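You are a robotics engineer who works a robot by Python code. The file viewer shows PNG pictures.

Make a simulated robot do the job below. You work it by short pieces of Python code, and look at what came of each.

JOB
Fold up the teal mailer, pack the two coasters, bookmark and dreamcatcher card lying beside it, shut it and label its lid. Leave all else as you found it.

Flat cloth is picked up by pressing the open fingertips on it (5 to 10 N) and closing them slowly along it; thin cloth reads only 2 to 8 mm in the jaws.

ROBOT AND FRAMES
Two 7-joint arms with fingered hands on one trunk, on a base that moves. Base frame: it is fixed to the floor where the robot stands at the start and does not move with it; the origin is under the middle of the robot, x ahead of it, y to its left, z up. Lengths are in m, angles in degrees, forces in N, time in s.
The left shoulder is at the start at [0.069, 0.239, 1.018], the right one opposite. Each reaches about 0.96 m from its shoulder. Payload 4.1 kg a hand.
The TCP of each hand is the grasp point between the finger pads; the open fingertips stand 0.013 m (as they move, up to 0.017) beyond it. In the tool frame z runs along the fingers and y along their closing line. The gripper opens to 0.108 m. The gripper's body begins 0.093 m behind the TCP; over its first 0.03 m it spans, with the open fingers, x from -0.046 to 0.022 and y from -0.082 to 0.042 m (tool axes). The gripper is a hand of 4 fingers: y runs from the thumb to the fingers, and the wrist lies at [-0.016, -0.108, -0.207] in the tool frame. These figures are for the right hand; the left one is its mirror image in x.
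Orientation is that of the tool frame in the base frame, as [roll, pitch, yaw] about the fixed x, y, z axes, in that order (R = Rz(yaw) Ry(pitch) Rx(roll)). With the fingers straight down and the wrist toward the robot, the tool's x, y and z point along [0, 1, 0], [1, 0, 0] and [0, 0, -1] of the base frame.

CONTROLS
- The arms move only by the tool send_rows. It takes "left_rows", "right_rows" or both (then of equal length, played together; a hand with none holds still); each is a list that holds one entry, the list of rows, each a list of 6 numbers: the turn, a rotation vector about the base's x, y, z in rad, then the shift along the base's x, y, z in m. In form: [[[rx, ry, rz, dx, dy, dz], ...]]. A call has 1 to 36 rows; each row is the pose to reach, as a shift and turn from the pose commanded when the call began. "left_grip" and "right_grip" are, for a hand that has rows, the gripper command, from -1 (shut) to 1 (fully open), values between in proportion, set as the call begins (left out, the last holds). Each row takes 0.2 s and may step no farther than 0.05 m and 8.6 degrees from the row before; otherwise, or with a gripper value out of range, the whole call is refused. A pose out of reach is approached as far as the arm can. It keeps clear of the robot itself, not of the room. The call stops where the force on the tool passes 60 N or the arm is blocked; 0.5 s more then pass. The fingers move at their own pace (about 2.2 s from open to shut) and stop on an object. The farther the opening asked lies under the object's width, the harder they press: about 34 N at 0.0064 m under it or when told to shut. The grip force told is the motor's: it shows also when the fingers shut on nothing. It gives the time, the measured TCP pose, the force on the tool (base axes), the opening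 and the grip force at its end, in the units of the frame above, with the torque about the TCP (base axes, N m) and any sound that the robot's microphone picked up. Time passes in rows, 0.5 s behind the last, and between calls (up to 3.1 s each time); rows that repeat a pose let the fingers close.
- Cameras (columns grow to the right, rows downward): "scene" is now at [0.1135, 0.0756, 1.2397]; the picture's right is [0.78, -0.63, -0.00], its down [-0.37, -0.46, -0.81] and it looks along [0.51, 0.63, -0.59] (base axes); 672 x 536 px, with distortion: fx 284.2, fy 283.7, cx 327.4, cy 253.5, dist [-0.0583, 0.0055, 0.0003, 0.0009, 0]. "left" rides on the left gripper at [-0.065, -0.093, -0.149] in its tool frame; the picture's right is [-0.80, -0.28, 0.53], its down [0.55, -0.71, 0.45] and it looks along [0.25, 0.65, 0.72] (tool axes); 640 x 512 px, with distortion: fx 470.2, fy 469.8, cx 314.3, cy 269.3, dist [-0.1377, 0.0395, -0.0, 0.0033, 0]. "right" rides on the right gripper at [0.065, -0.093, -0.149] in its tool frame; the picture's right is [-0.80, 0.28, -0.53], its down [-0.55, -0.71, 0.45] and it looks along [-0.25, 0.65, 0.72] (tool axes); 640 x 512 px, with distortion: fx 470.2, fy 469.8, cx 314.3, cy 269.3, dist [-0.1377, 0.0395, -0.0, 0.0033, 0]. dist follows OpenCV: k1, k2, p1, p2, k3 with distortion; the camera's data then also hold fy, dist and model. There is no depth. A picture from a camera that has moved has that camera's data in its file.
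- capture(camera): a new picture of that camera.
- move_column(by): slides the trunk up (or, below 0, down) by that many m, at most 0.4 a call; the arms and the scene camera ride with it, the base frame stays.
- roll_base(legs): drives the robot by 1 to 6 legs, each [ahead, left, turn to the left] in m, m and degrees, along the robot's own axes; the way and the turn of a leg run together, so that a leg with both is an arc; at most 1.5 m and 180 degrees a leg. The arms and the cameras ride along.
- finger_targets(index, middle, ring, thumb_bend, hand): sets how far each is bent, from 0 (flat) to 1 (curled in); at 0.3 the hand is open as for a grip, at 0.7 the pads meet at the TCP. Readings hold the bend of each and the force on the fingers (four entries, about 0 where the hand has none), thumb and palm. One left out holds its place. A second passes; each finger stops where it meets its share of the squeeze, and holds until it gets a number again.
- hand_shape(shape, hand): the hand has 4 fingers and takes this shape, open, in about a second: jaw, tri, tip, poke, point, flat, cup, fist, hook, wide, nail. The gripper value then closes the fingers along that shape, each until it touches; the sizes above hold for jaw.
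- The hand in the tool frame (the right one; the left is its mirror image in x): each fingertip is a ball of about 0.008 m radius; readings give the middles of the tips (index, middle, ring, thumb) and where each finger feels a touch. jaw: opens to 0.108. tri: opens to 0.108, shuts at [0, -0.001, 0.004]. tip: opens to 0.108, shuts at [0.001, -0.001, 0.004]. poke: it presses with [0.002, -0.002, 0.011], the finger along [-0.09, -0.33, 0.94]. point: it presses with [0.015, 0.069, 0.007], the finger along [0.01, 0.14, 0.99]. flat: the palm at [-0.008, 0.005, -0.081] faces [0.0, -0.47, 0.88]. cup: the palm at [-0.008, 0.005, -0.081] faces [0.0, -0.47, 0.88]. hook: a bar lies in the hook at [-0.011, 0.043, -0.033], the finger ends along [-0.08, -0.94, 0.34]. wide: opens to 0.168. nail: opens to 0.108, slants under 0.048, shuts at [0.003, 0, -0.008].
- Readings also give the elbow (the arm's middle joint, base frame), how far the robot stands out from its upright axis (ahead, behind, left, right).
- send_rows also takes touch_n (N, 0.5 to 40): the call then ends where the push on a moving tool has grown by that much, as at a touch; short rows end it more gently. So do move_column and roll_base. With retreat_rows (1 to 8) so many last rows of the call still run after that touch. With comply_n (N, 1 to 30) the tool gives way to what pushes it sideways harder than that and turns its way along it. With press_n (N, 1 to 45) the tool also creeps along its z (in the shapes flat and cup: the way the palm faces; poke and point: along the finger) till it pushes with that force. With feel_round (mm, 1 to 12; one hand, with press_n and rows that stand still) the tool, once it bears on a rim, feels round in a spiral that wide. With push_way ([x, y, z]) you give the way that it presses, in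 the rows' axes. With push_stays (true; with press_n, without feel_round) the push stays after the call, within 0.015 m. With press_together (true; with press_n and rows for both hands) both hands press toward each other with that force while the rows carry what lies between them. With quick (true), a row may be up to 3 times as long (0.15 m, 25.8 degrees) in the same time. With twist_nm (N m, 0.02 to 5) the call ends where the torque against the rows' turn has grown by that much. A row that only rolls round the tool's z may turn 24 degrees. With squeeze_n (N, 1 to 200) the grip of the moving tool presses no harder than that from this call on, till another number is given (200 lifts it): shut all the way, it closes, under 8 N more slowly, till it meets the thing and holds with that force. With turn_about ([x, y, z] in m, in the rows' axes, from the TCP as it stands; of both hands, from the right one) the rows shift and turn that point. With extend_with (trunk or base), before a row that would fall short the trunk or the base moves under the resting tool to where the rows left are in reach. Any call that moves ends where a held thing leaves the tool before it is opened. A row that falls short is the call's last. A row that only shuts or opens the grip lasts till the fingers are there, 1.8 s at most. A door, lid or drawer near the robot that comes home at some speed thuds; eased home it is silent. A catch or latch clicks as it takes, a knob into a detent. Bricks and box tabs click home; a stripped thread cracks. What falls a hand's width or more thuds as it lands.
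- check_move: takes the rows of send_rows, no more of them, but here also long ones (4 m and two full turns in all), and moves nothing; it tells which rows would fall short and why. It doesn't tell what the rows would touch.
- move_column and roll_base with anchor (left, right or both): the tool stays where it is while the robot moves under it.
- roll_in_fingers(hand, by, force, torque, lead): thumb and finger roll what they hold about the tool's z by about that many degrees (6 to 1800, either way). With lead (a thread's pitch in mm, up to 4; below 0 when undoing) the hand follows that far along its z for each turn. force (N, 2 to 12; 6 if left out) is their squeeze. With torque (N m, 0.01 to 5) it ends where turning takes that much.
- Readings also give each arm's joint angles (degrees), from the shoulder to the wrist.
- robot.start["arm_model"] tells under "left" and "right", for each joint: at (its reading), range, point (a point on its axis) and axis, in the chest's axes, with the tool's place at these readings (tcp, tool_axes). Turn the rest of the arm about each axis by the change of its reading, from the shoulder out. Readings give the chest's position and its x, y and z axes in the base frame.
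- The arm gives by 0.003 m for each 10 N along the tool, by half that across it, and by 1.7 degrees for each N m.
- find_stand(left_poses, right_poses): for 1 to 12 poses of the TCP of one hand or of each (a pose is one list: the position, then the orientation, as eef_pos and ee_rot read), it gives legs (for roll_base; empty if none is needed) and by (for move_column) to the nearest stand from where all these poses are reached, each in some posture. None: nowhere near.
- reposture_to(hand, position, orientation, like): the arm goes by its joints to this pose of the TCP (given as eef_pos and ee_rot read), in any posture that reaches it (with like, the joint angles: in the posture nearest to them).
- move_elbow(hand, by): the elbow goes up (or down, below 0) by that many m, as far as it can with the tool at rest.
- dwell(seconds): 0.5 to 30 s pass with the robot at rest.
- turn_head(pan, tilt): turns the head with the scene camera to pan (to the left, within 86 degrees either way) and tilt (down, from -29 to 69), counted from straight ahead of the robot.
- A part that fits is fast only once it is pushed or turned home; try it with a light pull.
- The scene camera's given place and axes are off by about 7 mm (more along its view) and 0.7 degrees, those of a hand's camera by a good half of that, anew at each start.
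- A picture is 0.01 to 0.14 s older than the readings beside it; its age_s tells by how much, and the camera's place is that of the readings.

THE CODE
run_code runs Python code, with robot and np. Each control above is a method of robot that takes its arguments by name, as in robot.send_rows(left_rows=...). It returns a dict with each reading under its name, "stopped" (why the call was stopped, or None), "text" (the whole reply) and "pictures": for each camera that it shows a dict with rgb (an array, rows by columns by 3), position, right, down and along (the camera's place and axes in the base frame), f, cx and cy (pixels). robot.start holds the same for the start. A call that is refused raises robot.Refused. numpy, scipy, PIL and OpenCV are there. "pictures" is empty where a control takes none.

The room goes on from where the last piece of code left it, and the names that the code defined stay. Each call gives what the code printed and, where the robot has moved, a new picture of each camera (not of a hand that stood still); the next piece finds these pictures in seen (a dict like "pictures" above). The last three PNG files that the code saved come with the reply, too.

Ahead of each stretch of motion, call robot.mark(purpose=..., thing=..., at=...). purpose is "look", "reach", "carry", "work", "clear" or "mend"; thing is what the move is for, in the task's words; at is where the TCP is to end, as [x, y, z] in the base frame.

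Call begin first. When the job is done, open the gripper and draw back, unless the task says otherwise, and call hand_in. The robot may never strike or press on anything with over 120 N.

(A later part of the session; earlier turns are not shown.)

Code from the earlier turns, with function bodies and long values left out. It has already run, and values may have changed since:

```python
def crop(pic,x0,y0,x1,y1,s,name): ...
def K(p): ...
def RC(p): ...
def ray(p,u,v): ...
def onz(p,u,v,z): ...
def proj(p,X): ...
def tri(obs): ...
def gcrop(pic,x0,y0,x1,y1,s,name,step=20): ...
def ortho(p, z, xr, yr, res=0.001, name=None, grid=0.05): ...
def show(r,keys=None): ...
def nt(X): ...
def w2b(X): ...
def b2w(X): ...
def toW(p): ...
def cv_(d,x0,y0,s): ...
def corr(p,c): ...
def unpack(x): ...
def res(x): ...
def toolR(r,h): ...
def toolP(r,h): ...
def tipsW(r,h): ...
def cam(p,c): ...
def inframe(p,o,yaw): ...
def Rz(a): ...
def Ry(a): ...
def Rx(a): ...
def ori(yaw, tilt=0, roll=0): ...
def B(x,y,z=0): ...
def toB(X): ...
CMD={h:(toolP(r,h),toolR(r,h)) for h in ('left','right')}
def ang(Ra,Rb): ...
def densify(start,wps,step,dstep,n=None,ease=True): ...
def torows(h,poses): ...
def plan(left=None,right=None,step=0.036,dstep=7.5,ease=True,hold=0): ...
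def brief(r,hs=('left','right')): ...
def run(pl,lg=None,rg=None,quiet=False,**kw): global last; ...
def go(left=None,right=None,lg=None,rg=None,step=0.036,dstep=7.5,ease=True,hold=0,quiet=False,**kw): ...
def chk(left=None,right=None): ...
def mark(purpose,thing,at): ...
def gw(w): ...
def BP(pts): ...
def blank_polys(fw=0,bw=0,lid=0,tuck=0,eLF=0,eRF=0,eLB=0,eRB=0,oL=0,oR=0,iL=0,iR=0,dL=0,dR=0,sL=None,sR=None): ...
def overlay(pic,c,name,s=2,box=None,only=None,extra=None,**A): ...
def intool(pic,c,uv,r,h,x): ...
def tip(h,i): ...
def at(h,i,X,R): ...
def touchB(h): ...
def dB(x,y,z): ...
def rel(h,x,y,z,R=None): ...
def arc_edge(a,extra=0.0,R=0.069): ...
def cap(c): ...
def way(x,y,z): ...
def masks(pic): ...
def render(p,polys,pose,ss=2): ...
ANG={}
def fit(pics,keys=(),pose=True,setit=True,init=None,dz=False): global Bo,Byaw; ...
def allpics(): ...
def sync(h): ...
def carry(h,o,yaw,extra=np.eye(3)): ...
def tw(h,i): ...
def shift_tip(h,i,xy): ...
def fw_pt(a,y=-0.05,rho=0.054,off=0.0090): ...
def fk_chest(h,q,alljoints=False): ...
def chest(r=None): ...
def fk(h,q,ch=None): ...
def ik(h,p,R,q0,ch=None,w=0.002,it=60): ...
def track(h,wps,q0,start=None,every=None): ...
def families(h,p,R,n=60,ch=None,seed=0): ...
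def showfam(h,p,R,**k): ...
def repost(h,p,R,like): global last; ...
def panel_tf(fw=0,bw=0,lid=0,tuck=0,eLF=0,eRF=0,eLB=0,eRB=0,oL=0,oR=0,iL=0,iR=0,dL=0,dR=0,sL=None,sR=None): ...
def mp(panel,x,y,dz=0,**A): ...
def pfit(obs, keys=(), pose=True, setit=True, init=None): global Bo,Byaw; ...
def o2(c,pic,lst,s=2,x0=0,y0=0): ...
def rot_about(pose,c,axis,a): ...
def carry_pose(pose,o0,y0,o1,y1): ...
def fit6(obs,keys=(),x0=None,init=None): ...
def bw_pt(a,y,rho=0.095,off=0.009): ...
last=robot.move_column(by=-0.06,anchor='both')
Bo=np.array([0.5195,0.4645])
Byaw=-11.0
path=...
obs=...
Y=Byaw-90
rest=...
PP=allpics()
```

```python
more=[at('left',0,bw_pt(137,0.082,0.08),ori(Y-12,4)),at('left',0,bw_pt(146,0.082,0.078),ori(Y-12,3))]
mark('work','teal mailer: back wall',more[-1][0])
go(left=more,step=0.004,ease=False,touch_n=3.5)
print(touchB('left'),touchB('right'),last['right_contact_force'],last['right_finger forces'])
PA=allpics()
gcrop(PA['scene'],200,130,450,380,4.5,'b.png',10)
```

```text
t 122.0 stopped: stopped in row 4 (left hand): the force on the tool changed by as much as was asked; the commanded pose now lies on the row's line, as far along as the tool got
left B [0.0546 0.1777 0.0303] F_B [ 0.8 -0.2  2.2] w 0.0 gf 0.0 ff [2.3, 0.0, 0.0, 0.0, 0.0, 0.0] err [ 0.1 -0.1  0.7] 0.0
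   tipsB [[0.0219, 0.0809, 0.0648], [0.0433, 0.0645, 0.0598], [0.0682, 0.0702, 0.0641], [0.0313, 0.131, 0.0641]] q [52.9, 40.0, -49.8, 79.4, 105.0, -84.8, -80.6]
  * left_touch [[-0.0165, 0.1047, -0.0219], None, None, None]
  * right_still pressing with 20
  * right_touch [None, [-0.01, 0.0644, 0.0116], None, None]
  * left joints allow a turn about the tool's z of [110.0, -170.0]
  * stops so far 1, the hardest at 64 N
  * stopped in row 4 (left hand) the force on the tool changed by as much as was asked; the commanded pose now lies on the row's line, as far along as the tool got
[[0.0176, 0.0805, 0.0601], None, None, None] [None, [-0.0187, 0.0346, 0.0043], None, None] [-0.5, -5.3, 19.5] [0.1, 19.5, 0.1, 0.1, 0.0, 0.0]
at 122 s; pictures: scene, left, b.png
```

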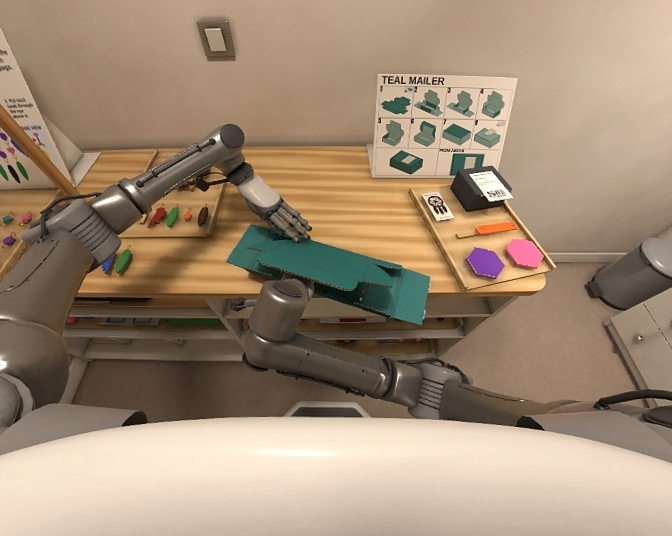

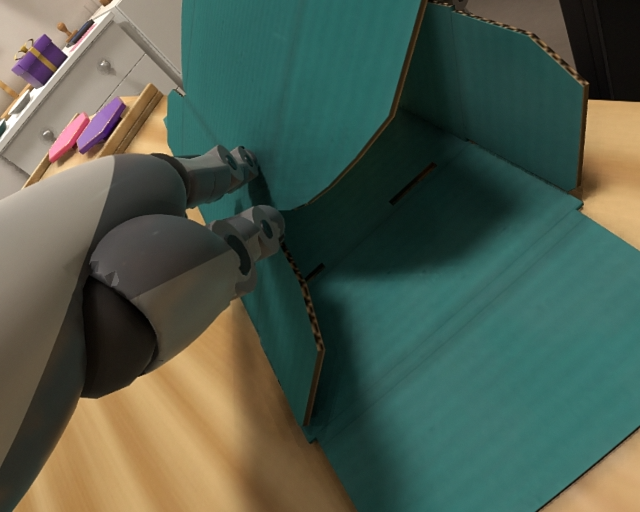

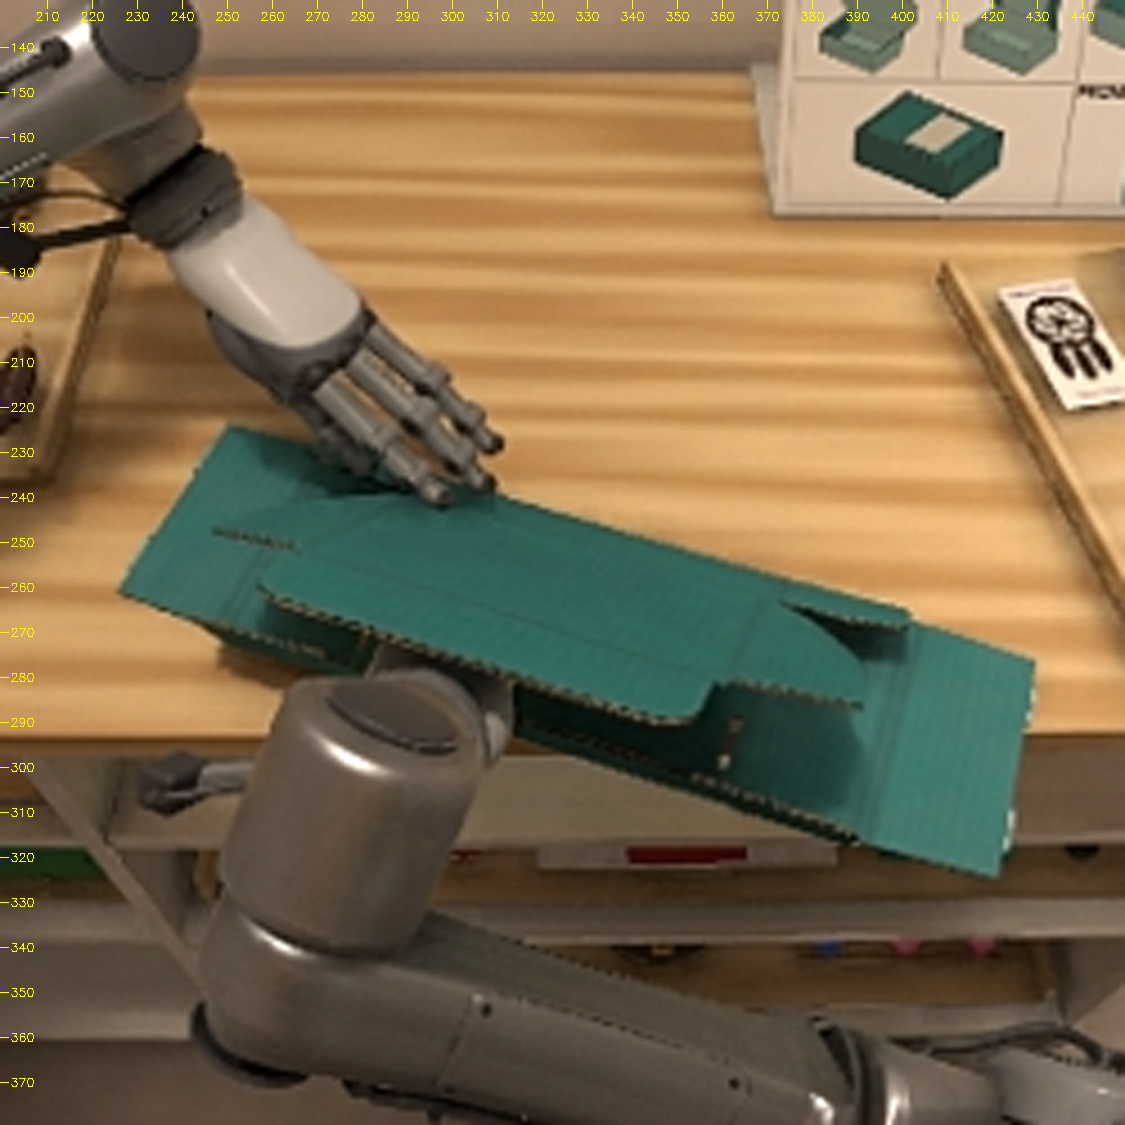

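```python
back=[at('left',0,bw_pt(120,0.085,0.085),ori(Y-11,6))+(0.015,),at('left',0,bw_pt(100,0.09,0.09),ori(Y-8,8))+(0.015,),at('left',0,bw_pt(80,0.10,0.09),ori(Y-4,10))+(0.008,),at('left',0,bw_pt(62,0.11,0.09),ori(Y,10))+(0.008,)]
mark('clear','teal mailer: back wall',back[-1][0])
go(left=back,dstep=3)
print(touchB('left'),touchB('right'),last['right_contact_force'],last['right_finger forces'])
PP=allpics()
gcrop(PP['scene'],200,100,450,330,4.5,'b.png',10)
```

```text
t 125.3 stopped: None
left B [0.1384 0.2082 0.0299] F_B [ 0.6 -0.1  0.1] w 0.104 gf 0.1 ff [0.0, 0.1, 0.0, 0.1, 0.0, 0.1] err [ 1.4  0.2 -2. ] 0.8
   tipsB [[0.1243, 0.1108, 0.0726], [0.1493, 0.098, 0.0694], [0.1725, 0.1089, 0.073], [0.1245, 0.1611, 0.0679]] q [60.9, 29.4, -44.9, 46.8, 106.0, -87.1, -90.3]
  * right_still pressing with 20
  * right_touch [None, [-0.0108, 0.0647, 0.0123], None, None]
  * left joints allow a turn about the tool's z of [10.0, -240.0]
  * stops so far 1, the hardest at 64 N
[] [None, [-0.018, 0.0338, 0.0036], None, None] [-0.9, -5.0, 20.0] [0.1, 19.8, 0.1, 0.1, 0.0, 0.0]
at 125 s; pictures: scene, left, b.png
```

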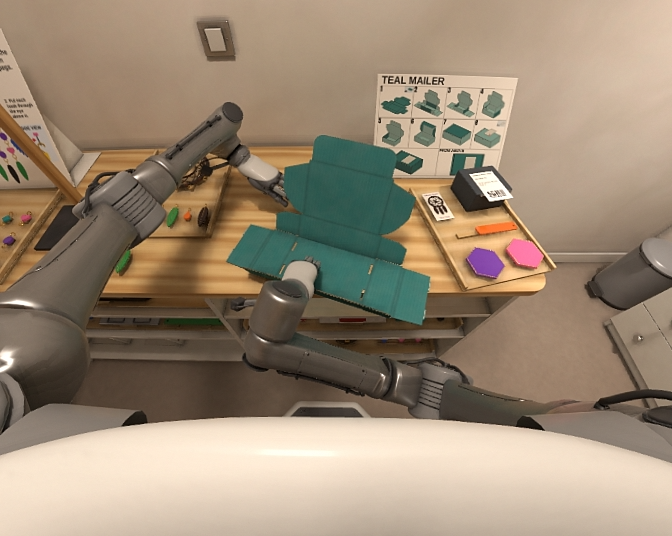

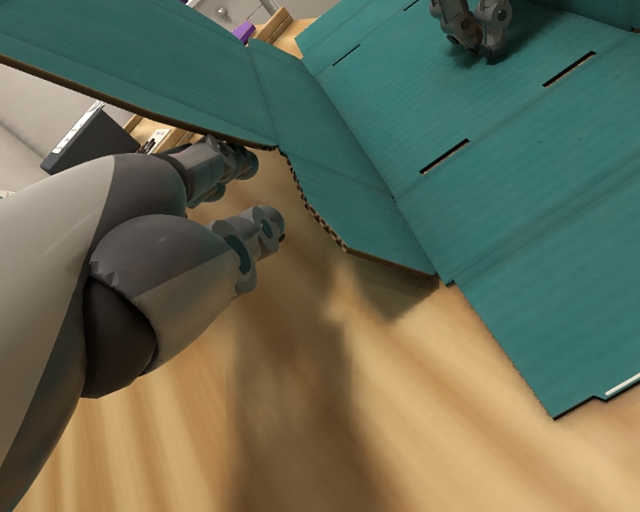

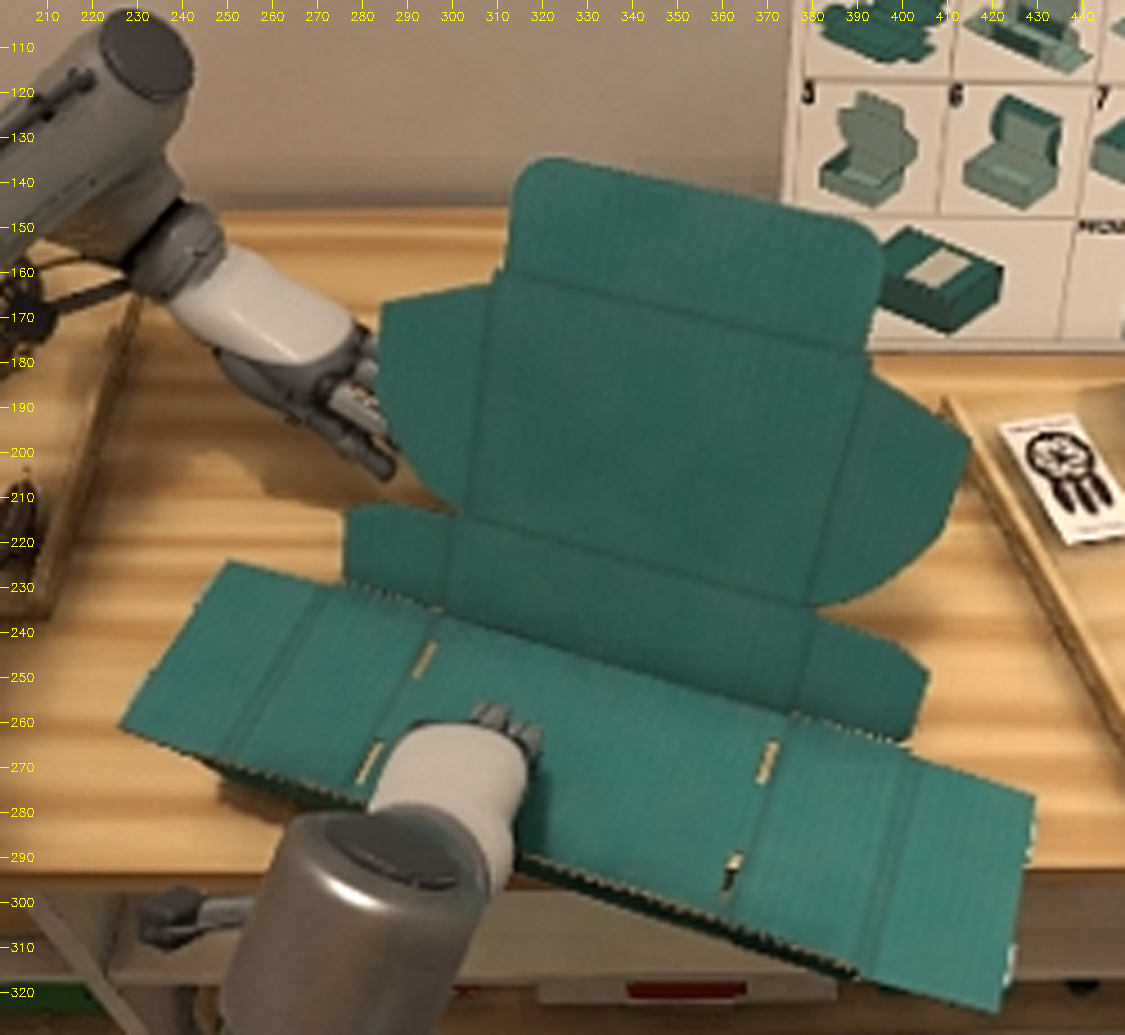

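```python
obs=o2('scene',PP['scene'],[('iL',(-.0685,.2565),(118,726)),('iL',(.0685,.2565),(229,560)),('iR',(-.0685,-.2565),(999,1014)),('iR',(.0685,-.2565),(1036,796)),('dR',(.263,-.1625),(970,440)),('dR',(.208,-.1625),(947,526)),('dL',(.263,.1625),(383,303)),('bw',(.1445,.105),(463,513)),('bw',(.1445,-.105),(810,605)),('lid',(.29,.1025),(497,269)),('lid',(.29,-.1025),(872,355)),('eFR',(-.126,-.18),(859,978)),('base',(.0395,.107),(425,659)),('base',(-.0395,-.107),(731,876)),('base',(.0395,-.107),(768,762)),('base',(-.0395,.107),(370,761)),('eBR',(.126,-.18),(930,672)),('eBL',(.126,.18),(344,510)),('tuck',((.353,-.05),(.353,.05)),(700,188))],4.5,200,100)
obs+=o2('left',PP['left'],[('eBL',(.126,.18),(346,250)),('bw',(.1445,.105),(277,148)),('base',(.0395,.107),(444,157)),('base',(-.0395,.107),(569,69)),('oL',(.076,.1835),(447,286)),('iL',(.0685,.2565),(555,418))],1,.5,.5)
obs+=o2('right',PP['right'],[('fw',(-.1435,.111),(215,150)),('eFL',(-.126,.18),(24,42)),('base',(.0395,.107),(283,139))],1,.5,.5)
pfit(obs,['fw','bw','lid','dL','dR','eBL','eBR','tuck'],init={'bw':65,'lid':0,'dL':0})
overlay(PP['right'],'right','a.png',**ANG)
```

```text
Traceback (most recent call last):
  File "code73", line 5, in <module>
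    pfit(obs,['fw','bw','lid','dL','dR','eBL','eBR','tuck'],init={'bw':65,'lid':0,'dL':0})
    ~~~~^^^^^^^^^^^^^^^^^^^^^^^^^^^^^^^^^^^^^^^^^^^^^^^^^^^^^^^^^^^^^^^^^^^^^^^^^^^^^^^^^^
  File "code43", line 33, in pfit
    s=least_squares(f,np.zeros(3+len(keys))); po,a=un(s.x)
  File "code43", line 24, in f
    po,a=un(x);T=panel_tf(**a);out=[]
                 ~~~~~~~~^^^^^
TypeError: panel_tf() got an unexpected keyword argument 'eBL'
at 125 s; pictures: none, as the robot has not moved
```

```python
pfit(obs,['fw','bw','lid','dL','dR','eLB','eRB','tuck'],init={'bw':65,'lid':0,'dL':0})
print(last['right_joint angles'],last['left_joint angles'],chest()[0])
```

```text
pfit [  0.5134   0.4575 -19.1869] {'fw': (70.3, 0.8), 'bw': (63.0, 0.9), 'lid': (2.5, 1.5), 'dL': (32.0, 5.7), 'dR': (5.0, 4.0), 'eLB': (-0.8, 1.1), 'eRB': (2.7, 3.5), 'tuck': (13.9, 4.3)} res [ 0.8  0.2  0.6  0.3 -0.5  0.1  0.2  0.1  0.  -0.5 -0.4 -0.2 -1.4 -2.  -0.6  1.   1.8  0.3  0.8  0.5  1.1  0.1 -1.1 -0.   0.  -0.2  0.1  0.5 -1.9  0.5 -0.5
 -1.3 -0.1 -0.3 -2.1  0.4  0.4 -0.8  0.2  0.1  0.3  0.  -0.2 -0.8  0.   0.5  0.2  0.3 -0.6  0.2 -0.5 -0.5 -1.2 -0.8  0.  -2.3  0.2  0.  -1.4 -0.   0.6 -1.1
  1.3 -0.9 -1.1  2.4 -1.4 -1.8  0.6 -0.1 -0.2  0.4 -0.1  1.7  1.2  2.   0.7 -1.5  0.1 -0.1 -0.3 -0.1]
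[18.4, 0.1, -68.4, 108.2, -27.3, -107.7, 75.0] [60.9, 29.4, -44.9, 46.8, 106.0, -87.1, -90.3] [0.0111 0.4488 1.2227]
at 125 s; pictures: none, as the robot has not moved
```

```python
ANG.update(dL=15,dR=0,eLB=0,eRB=0,tuck=0,lid=2,eLF=0)
sync('right'); sync('left')
print(toB(CMD['right'][0]),toB(CMD['left'][0]))
YL=Byaw-90; YR=Byaw+90
L_=[at('left',0,B(0.125,0.165,0.078),ori(YL,8)),at('left',0,B(0.095,0.20,0.10),ori(YL,4)),at('left',0,B(0.02,0.185,0.125),ori(YL,0)),(B(0.01,0.20,0.105),ori(YL,0))]
R_=[(B(-0.088,0.028,0.05),ori(-8,8)),(B(-0.098,0.01,0.10),ori(2,14)),(B(-0.10,-0.12,0.115),ori(30,10)),(B(-0.05,-0.34,0.10),ori(YR,0))]
chk(left=L_,right=R_)
```

```text
[-0.0846  0.0355  0.0035] [0.1376 0.2073 0.0299]
right hand would fall short: row 5, 6, 7, 8, 9, 10, 11 (row 5: the arm would meet the robot's body; short by 0.004 m and 1.0 degrees; another posture of the arm reaches the last pose; with extend_with the robot looks for a place from which the rows are in reach)
left fingertips at the last pose, as now bent (base frame): [[0.291, 0.715, 0.931], [0.317, 0.705, 0.926], [0.339, 0.717, 0.931], [0.287, 0.765, 0.935]]
right fingertips at the last pose, as now bent (base frame): [[0.255, 0.336, 0.89], [0.274, 0.338, 0.89], [0.291, 0.34, 0.894], [0.279, 0.216, 0.898]]
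at 125 s; pictures: scene
```

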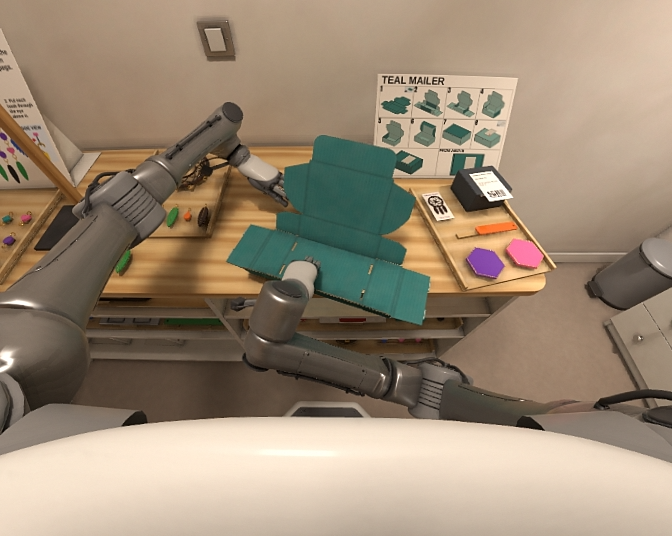

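```python
mark('clear','teal mailer: back wall',at('left',0,B(0.10,0.205,0.07),ori(YL,2))[0])
go(left=[at('left',0,B(0.122,0.17,0.07),ori(YL,6)),at('left',0,B(0.10,0.21,0.07),ori(YL,2))],step=0.03,quiet=True)
last=robot.move_column(by=0.12); sync('left'); sync('right'); brief(last)
L_=[at('left',0,B(0.02,0.185,0.15),ori(YL,0)),(B(0.012,0.19,0.10),ori(YL,0))]
R_=[(B(-0.09,-0.12,0.12),ori(25,6)),(B(-0.055,-0.36,0.08),ori(YR,0))]
chk(left=L_,right=R_)
```

```text
t 128.8 stopped: None
left B [0.1134 0.3135 0.1595] F_B [ 1.1 -1.  -0.2] w 0.104 gf 0.0 ff [0.1, 0.0, 0.1, 0.0, 0.0, 0.0] err [ 0.1 -0.2 -0.1] 0.0
   tipsB [[0.1004, 0.2112, 0.1891], [0.1256, 0.1993, 0.1843], [0.1487, 0.2098, 0.1893], [0.1001, 0.2617, 0.191]] q [62.1, 36.3, -47.4, 44.8, 104.2, -90.0, -95.2]
right B [-0.086   0.0364  0.1192] F_B [-0.9  0.2 -0.3] w 0.1031 gf 0.0 ff [0.1, 0.0, 0.0, 0.1, 0.0, 0.1] err [-0.1  0.1 -0.1] 0.0
   tipsB [[-0.0267, 0.0545, 0.1184], [-0.0236, 0.0349, 0.1181], [-0.0208, 0.0183, 0.1226], [-0.1447, 0.0201, 0.1137]] q [17.8, 0.2, -67.5, 108.3, -25.0, -107.1, 74.5]
  * stops so far 1, the hardest at 64 N
every row is in reach
left fingertips at the last pose, as now bent (base frame): [[0.293, 0.704, 0.928], [0.318, 0.694, 0.923], [0.341, 0.706, 0.928], [0.289, 0.755, 0.932]]
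right fingertips at the last pose, as now bent (base frame): [[0.253, 0.316, 0.877], [0.272, 0.317, 0.877], [0.289, 0.319, 0.881], [0.276, 0.195, 0.879]]
at 129 s; pictures: scene, right, left
```

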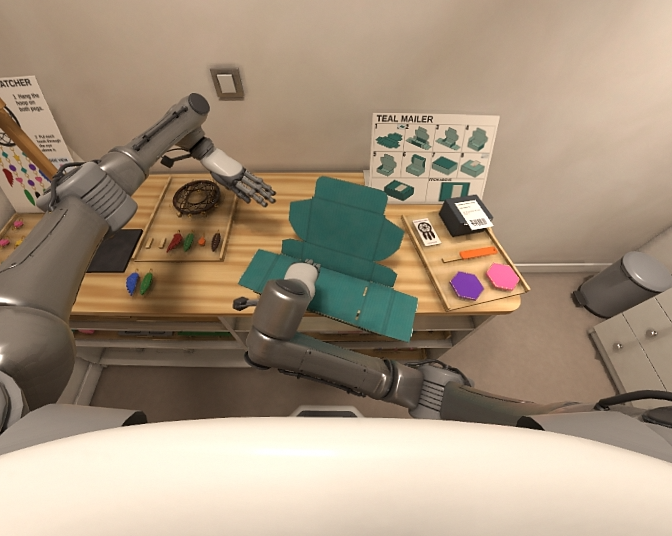

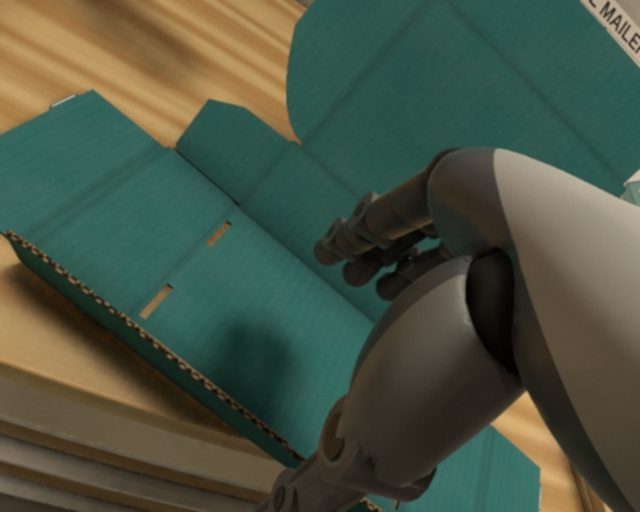

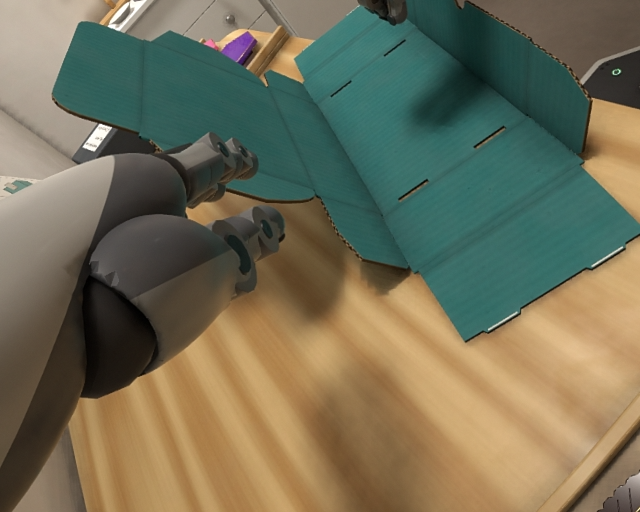

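```python
mark('reach','teal mailer: right side wall',B(-0.032,-0.38,-0.045))
last=robot.hand_shape(shape='wide',hand='left')
last=robot.hand_shape(shape='point',hand='right'); print(last['right_fingertips'],last['right_bend'])
last=robot.finger_targets(index=0.0,hand='right'); print(last['right_fingertips'],last['right_bend']); print(last['left_fingertips'])
Rl=ori(YL,-1.5); Rr_=ori(YR,0)
L_=[(B(0.03,0.22,0.13),ori(YL,0)),(B(0.012,0.06,0.07),Rl),at('left',1,B(0.02,-0.158,0.02),Rl)]
R_=[(B(-0.09,-0.12,0.12),ori(25,6)),(B(-0.05,-0.35,0.07),ori(YR-8,0)),at('right',0,B(-0.045,-0.277,0.0),Rr_)]
chk(left=L_,right=R_+[at('right',0,B(-0.045,-0.245,-0.024),Rr_)])
```

```text
[[0.0141, 0.0657, 0.0019], [-0.0112, -0.0082, -0.0589], [-0.0266, -0.0108, -0.0639], [0.0106, 0.0356, -0.0277]] [0.26, 0.98, 0.98, 0.95]
[[0.0115, 0.0964, -0.0177], [-0.011, -0.0086, -0.0601], [-0.0277, -0.0109, -0.0674], [0.0104, 0.0346, -0.0281]] [0.05, 0.99, 1.0, 0.99]
[[-0.0081, 0.0909, -0.0189], [0.0097, 0.0921, -0.0187], [0.0277, 0.0922, -0.0234], [0.0102, -0.0905, -0.015]]
every row is in reach
left fingertips at the last pose, as now bent (base frame): [[0.31, 0.462, 0.822], [0.328, 0.462, 0.822], [0.346, 0.463, 0.826], [0.317, 0.643, 0.824]]
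right fingertips at the last pose, as now bent (base frame): [[0.269, 0.371, 0.779], [0.298, 0.268, 0.82], [0.314, 0.265, 0.827], [0.273, 0.308, 0.788]]
at 133 s; pictures: scene, right, left
```

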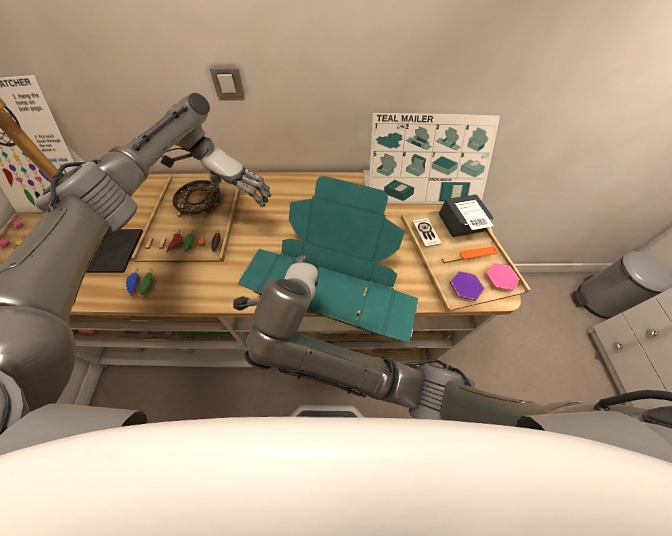

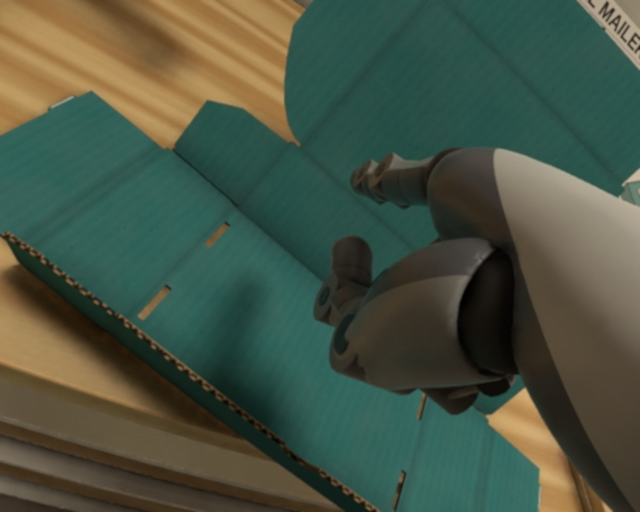

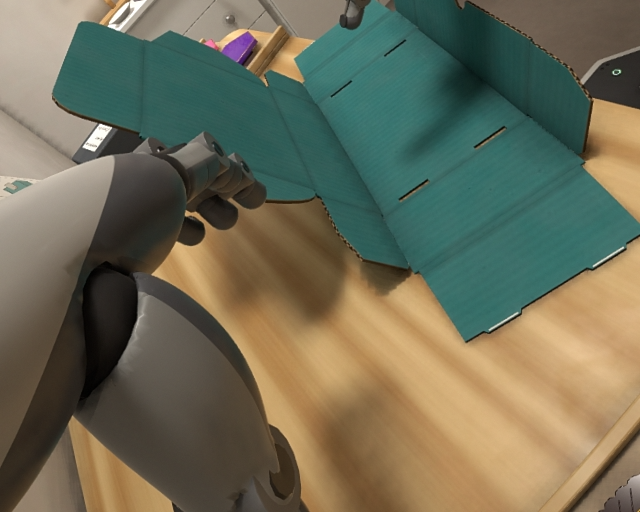

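```python
last['right_fingertips'][0]=[0.013,0.104,-0.026]
R_=[(B(-0.09,-0.12,0.12),ori(25,6)),(B(-0.05,-0.35,0.07),ori(YR-8,0)),at('right',0,B(-0.045,-0.280,0.0),Rr_)]
go(left=L_,right=R_)
print(last['right_fingertips'],b2w(last['right_elbow']),b2w(last['left_elbow']))
PP=allpics()
overlay(PP['right'],'right','a.png',**ANG);overlay(PP['left'],'left','b.png',**ANG)
```

```text
t 137.8 stopped: None
left B [ 0.0096 -0.0668  0.0047] F_B [-0.1 -0.5 -0.1] w 0.1675 gf 0.0 ff [0.0, 0.0, 0.0, 0.0, 0.0, 0.0] err [-1.1 -1.1  1. ] 0.3
   tipsB [[0.0018, -0.1581, 0.0215], [0.0196, -0.1593, 0.0213], [0.0376, -0.1594, 0.026], [0.0195, 0.0234, 0.0217]] q [41.8, 21.4, -66.2, 90.5, 71.1, -60.0, -46.1]
right B [-0.0306 -0.3848 -0.0261] F_B [-0.2  0.1 -0.4] w 0.0546 gf 0.1 ff [0.0, 0.0, 0.0, 0.0, 0.0, 0.0] err [ 1.1 -1.3 -0.1] 0.1
   tipsB [[-0.0426, -0.2808, -0.0003], [-0.0195, -0.3934, 0.034], [-0.0027, -0.3957, 0.0413], [-0.0409, -0.3502, 0.002]] q [30.8, 77.1, -98.6, 111.2, 28.3, 0.3, 8.1]
  * left joints allow a turn about the tool's z of [160.0, -110.0]
  * right joints allow a turn about the tool's z of [170.0, -250.0]
  * stops so far 1, the hardest at 64 N
[[0.0121, 0.104, -0.0258], [-0.011, -0.0086, -0.0601], [-0.0277, -0.0109, -0.0674], [0.0104, 0.0346, -0.0281]] [ 0.1963 -0.1473  1.2569] [0.3591 0.7663 1.0848]
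at 138 s; pictures: scene, right, left, a.png, b.png
```

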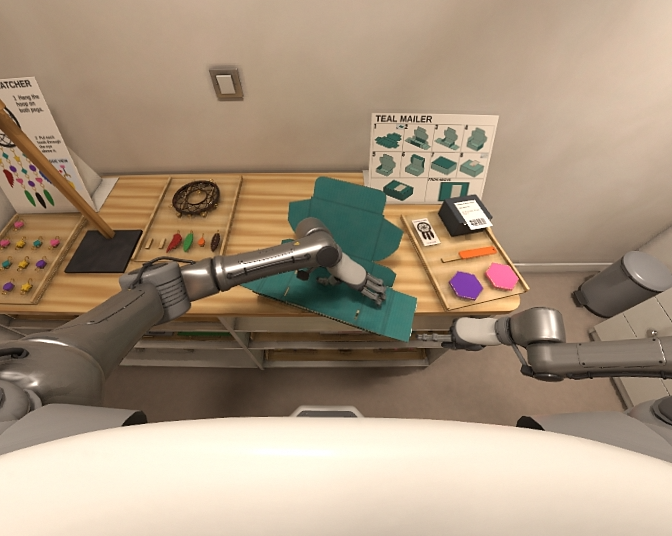

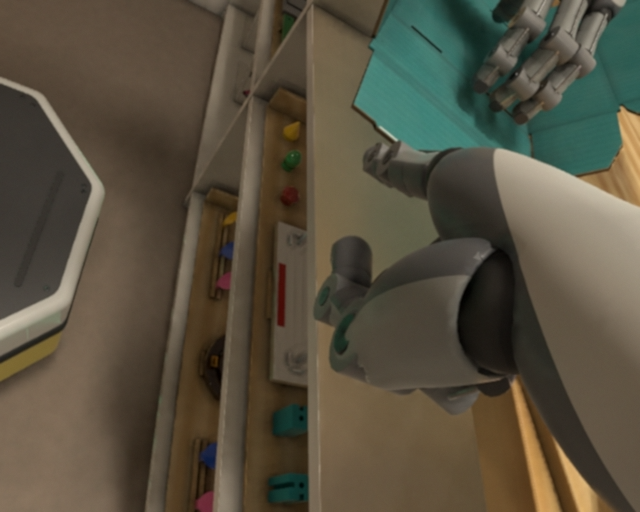

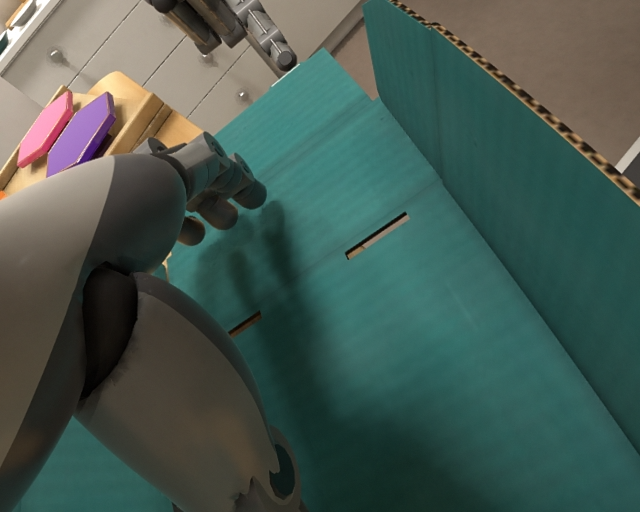

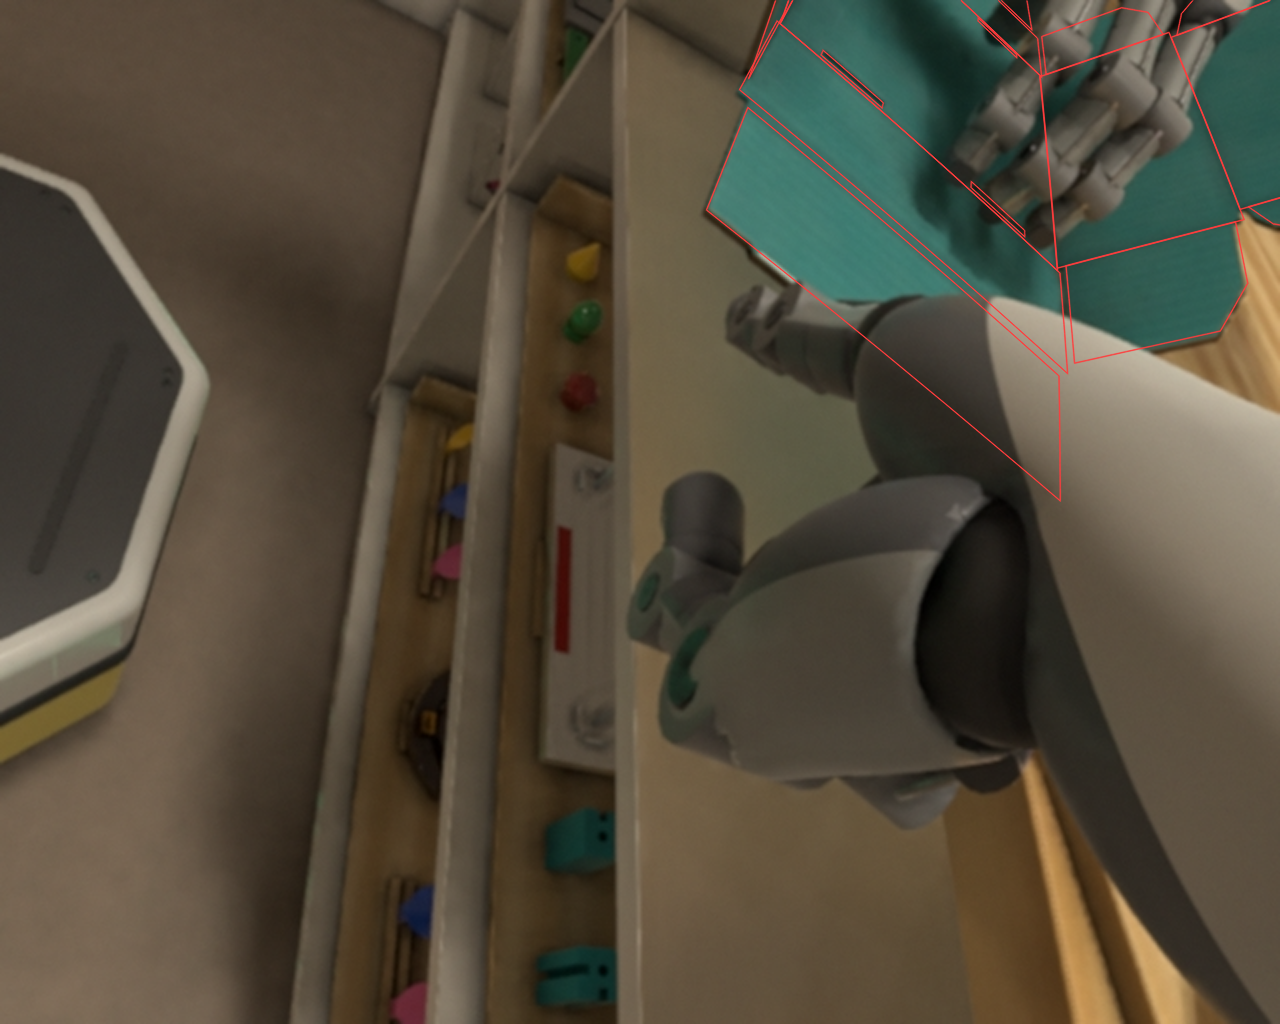

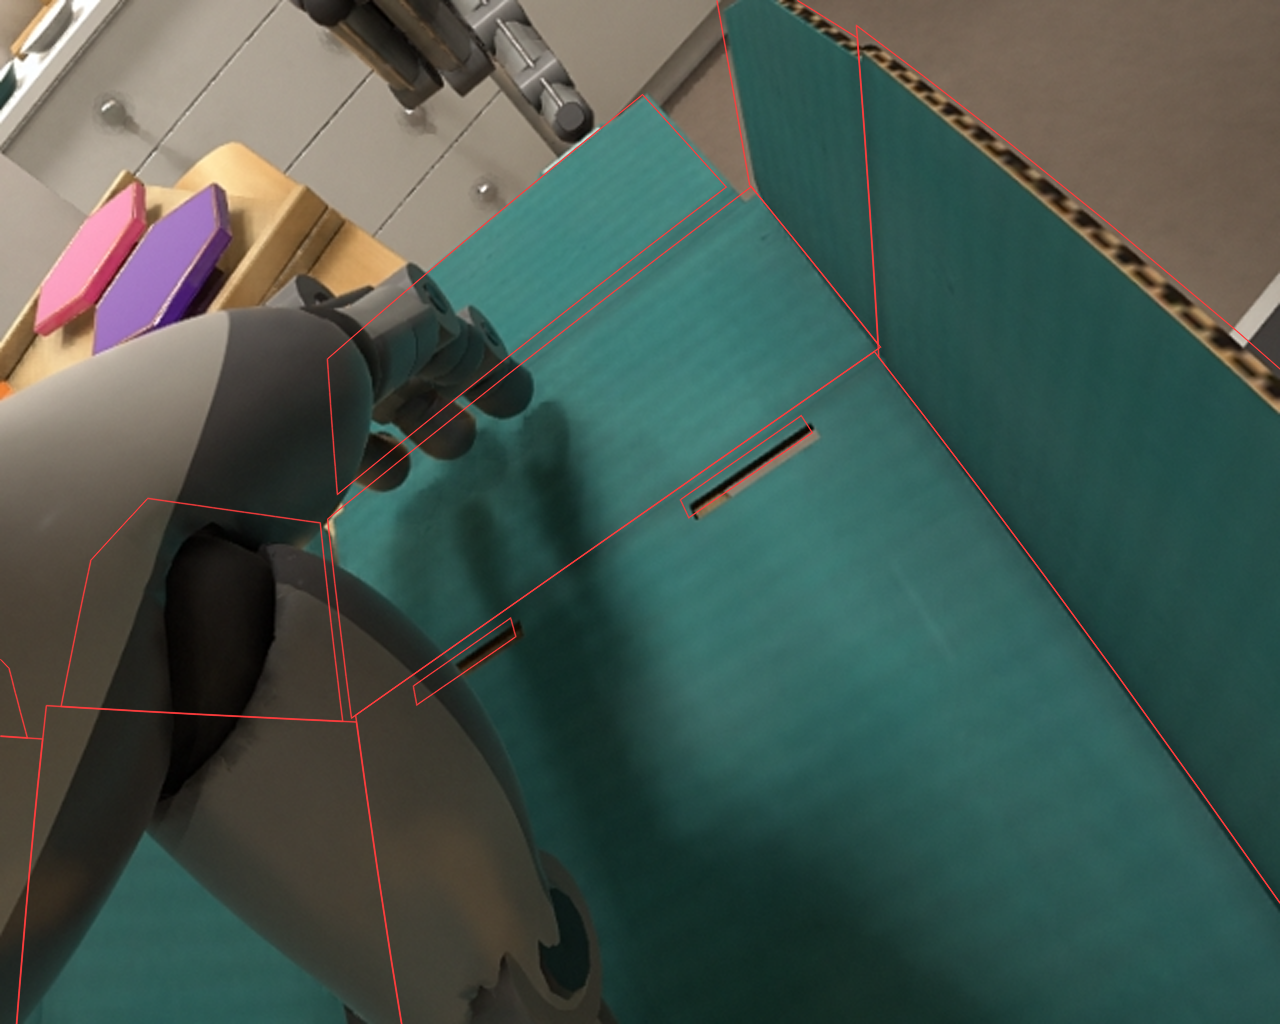

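```python
P=allpics()
from PIL import Image
for c in P: Image.fromarray(P[c]['rgb']).resize((P[c]['rgb'].shape[1]*2,P[c]['rgb'].shape[0]*2),Image.LANCZOS).save(f'/tmp/n_{c}.png')
print(ANG,Bo,Byaw)
```

```text
{'fw': 70.3464028893505, 'eLF': 0, 'bw': 63.025189710380765, 'lid': 2, 'dL': 15, 'dR': 0, 'eLB': 0, 'eRB': 0, 'tuck': 0} [0.5134 0.4575] -19.18689833952413
at 138 s; pictures: n_scene.png, n_left.png, n_right.png
```

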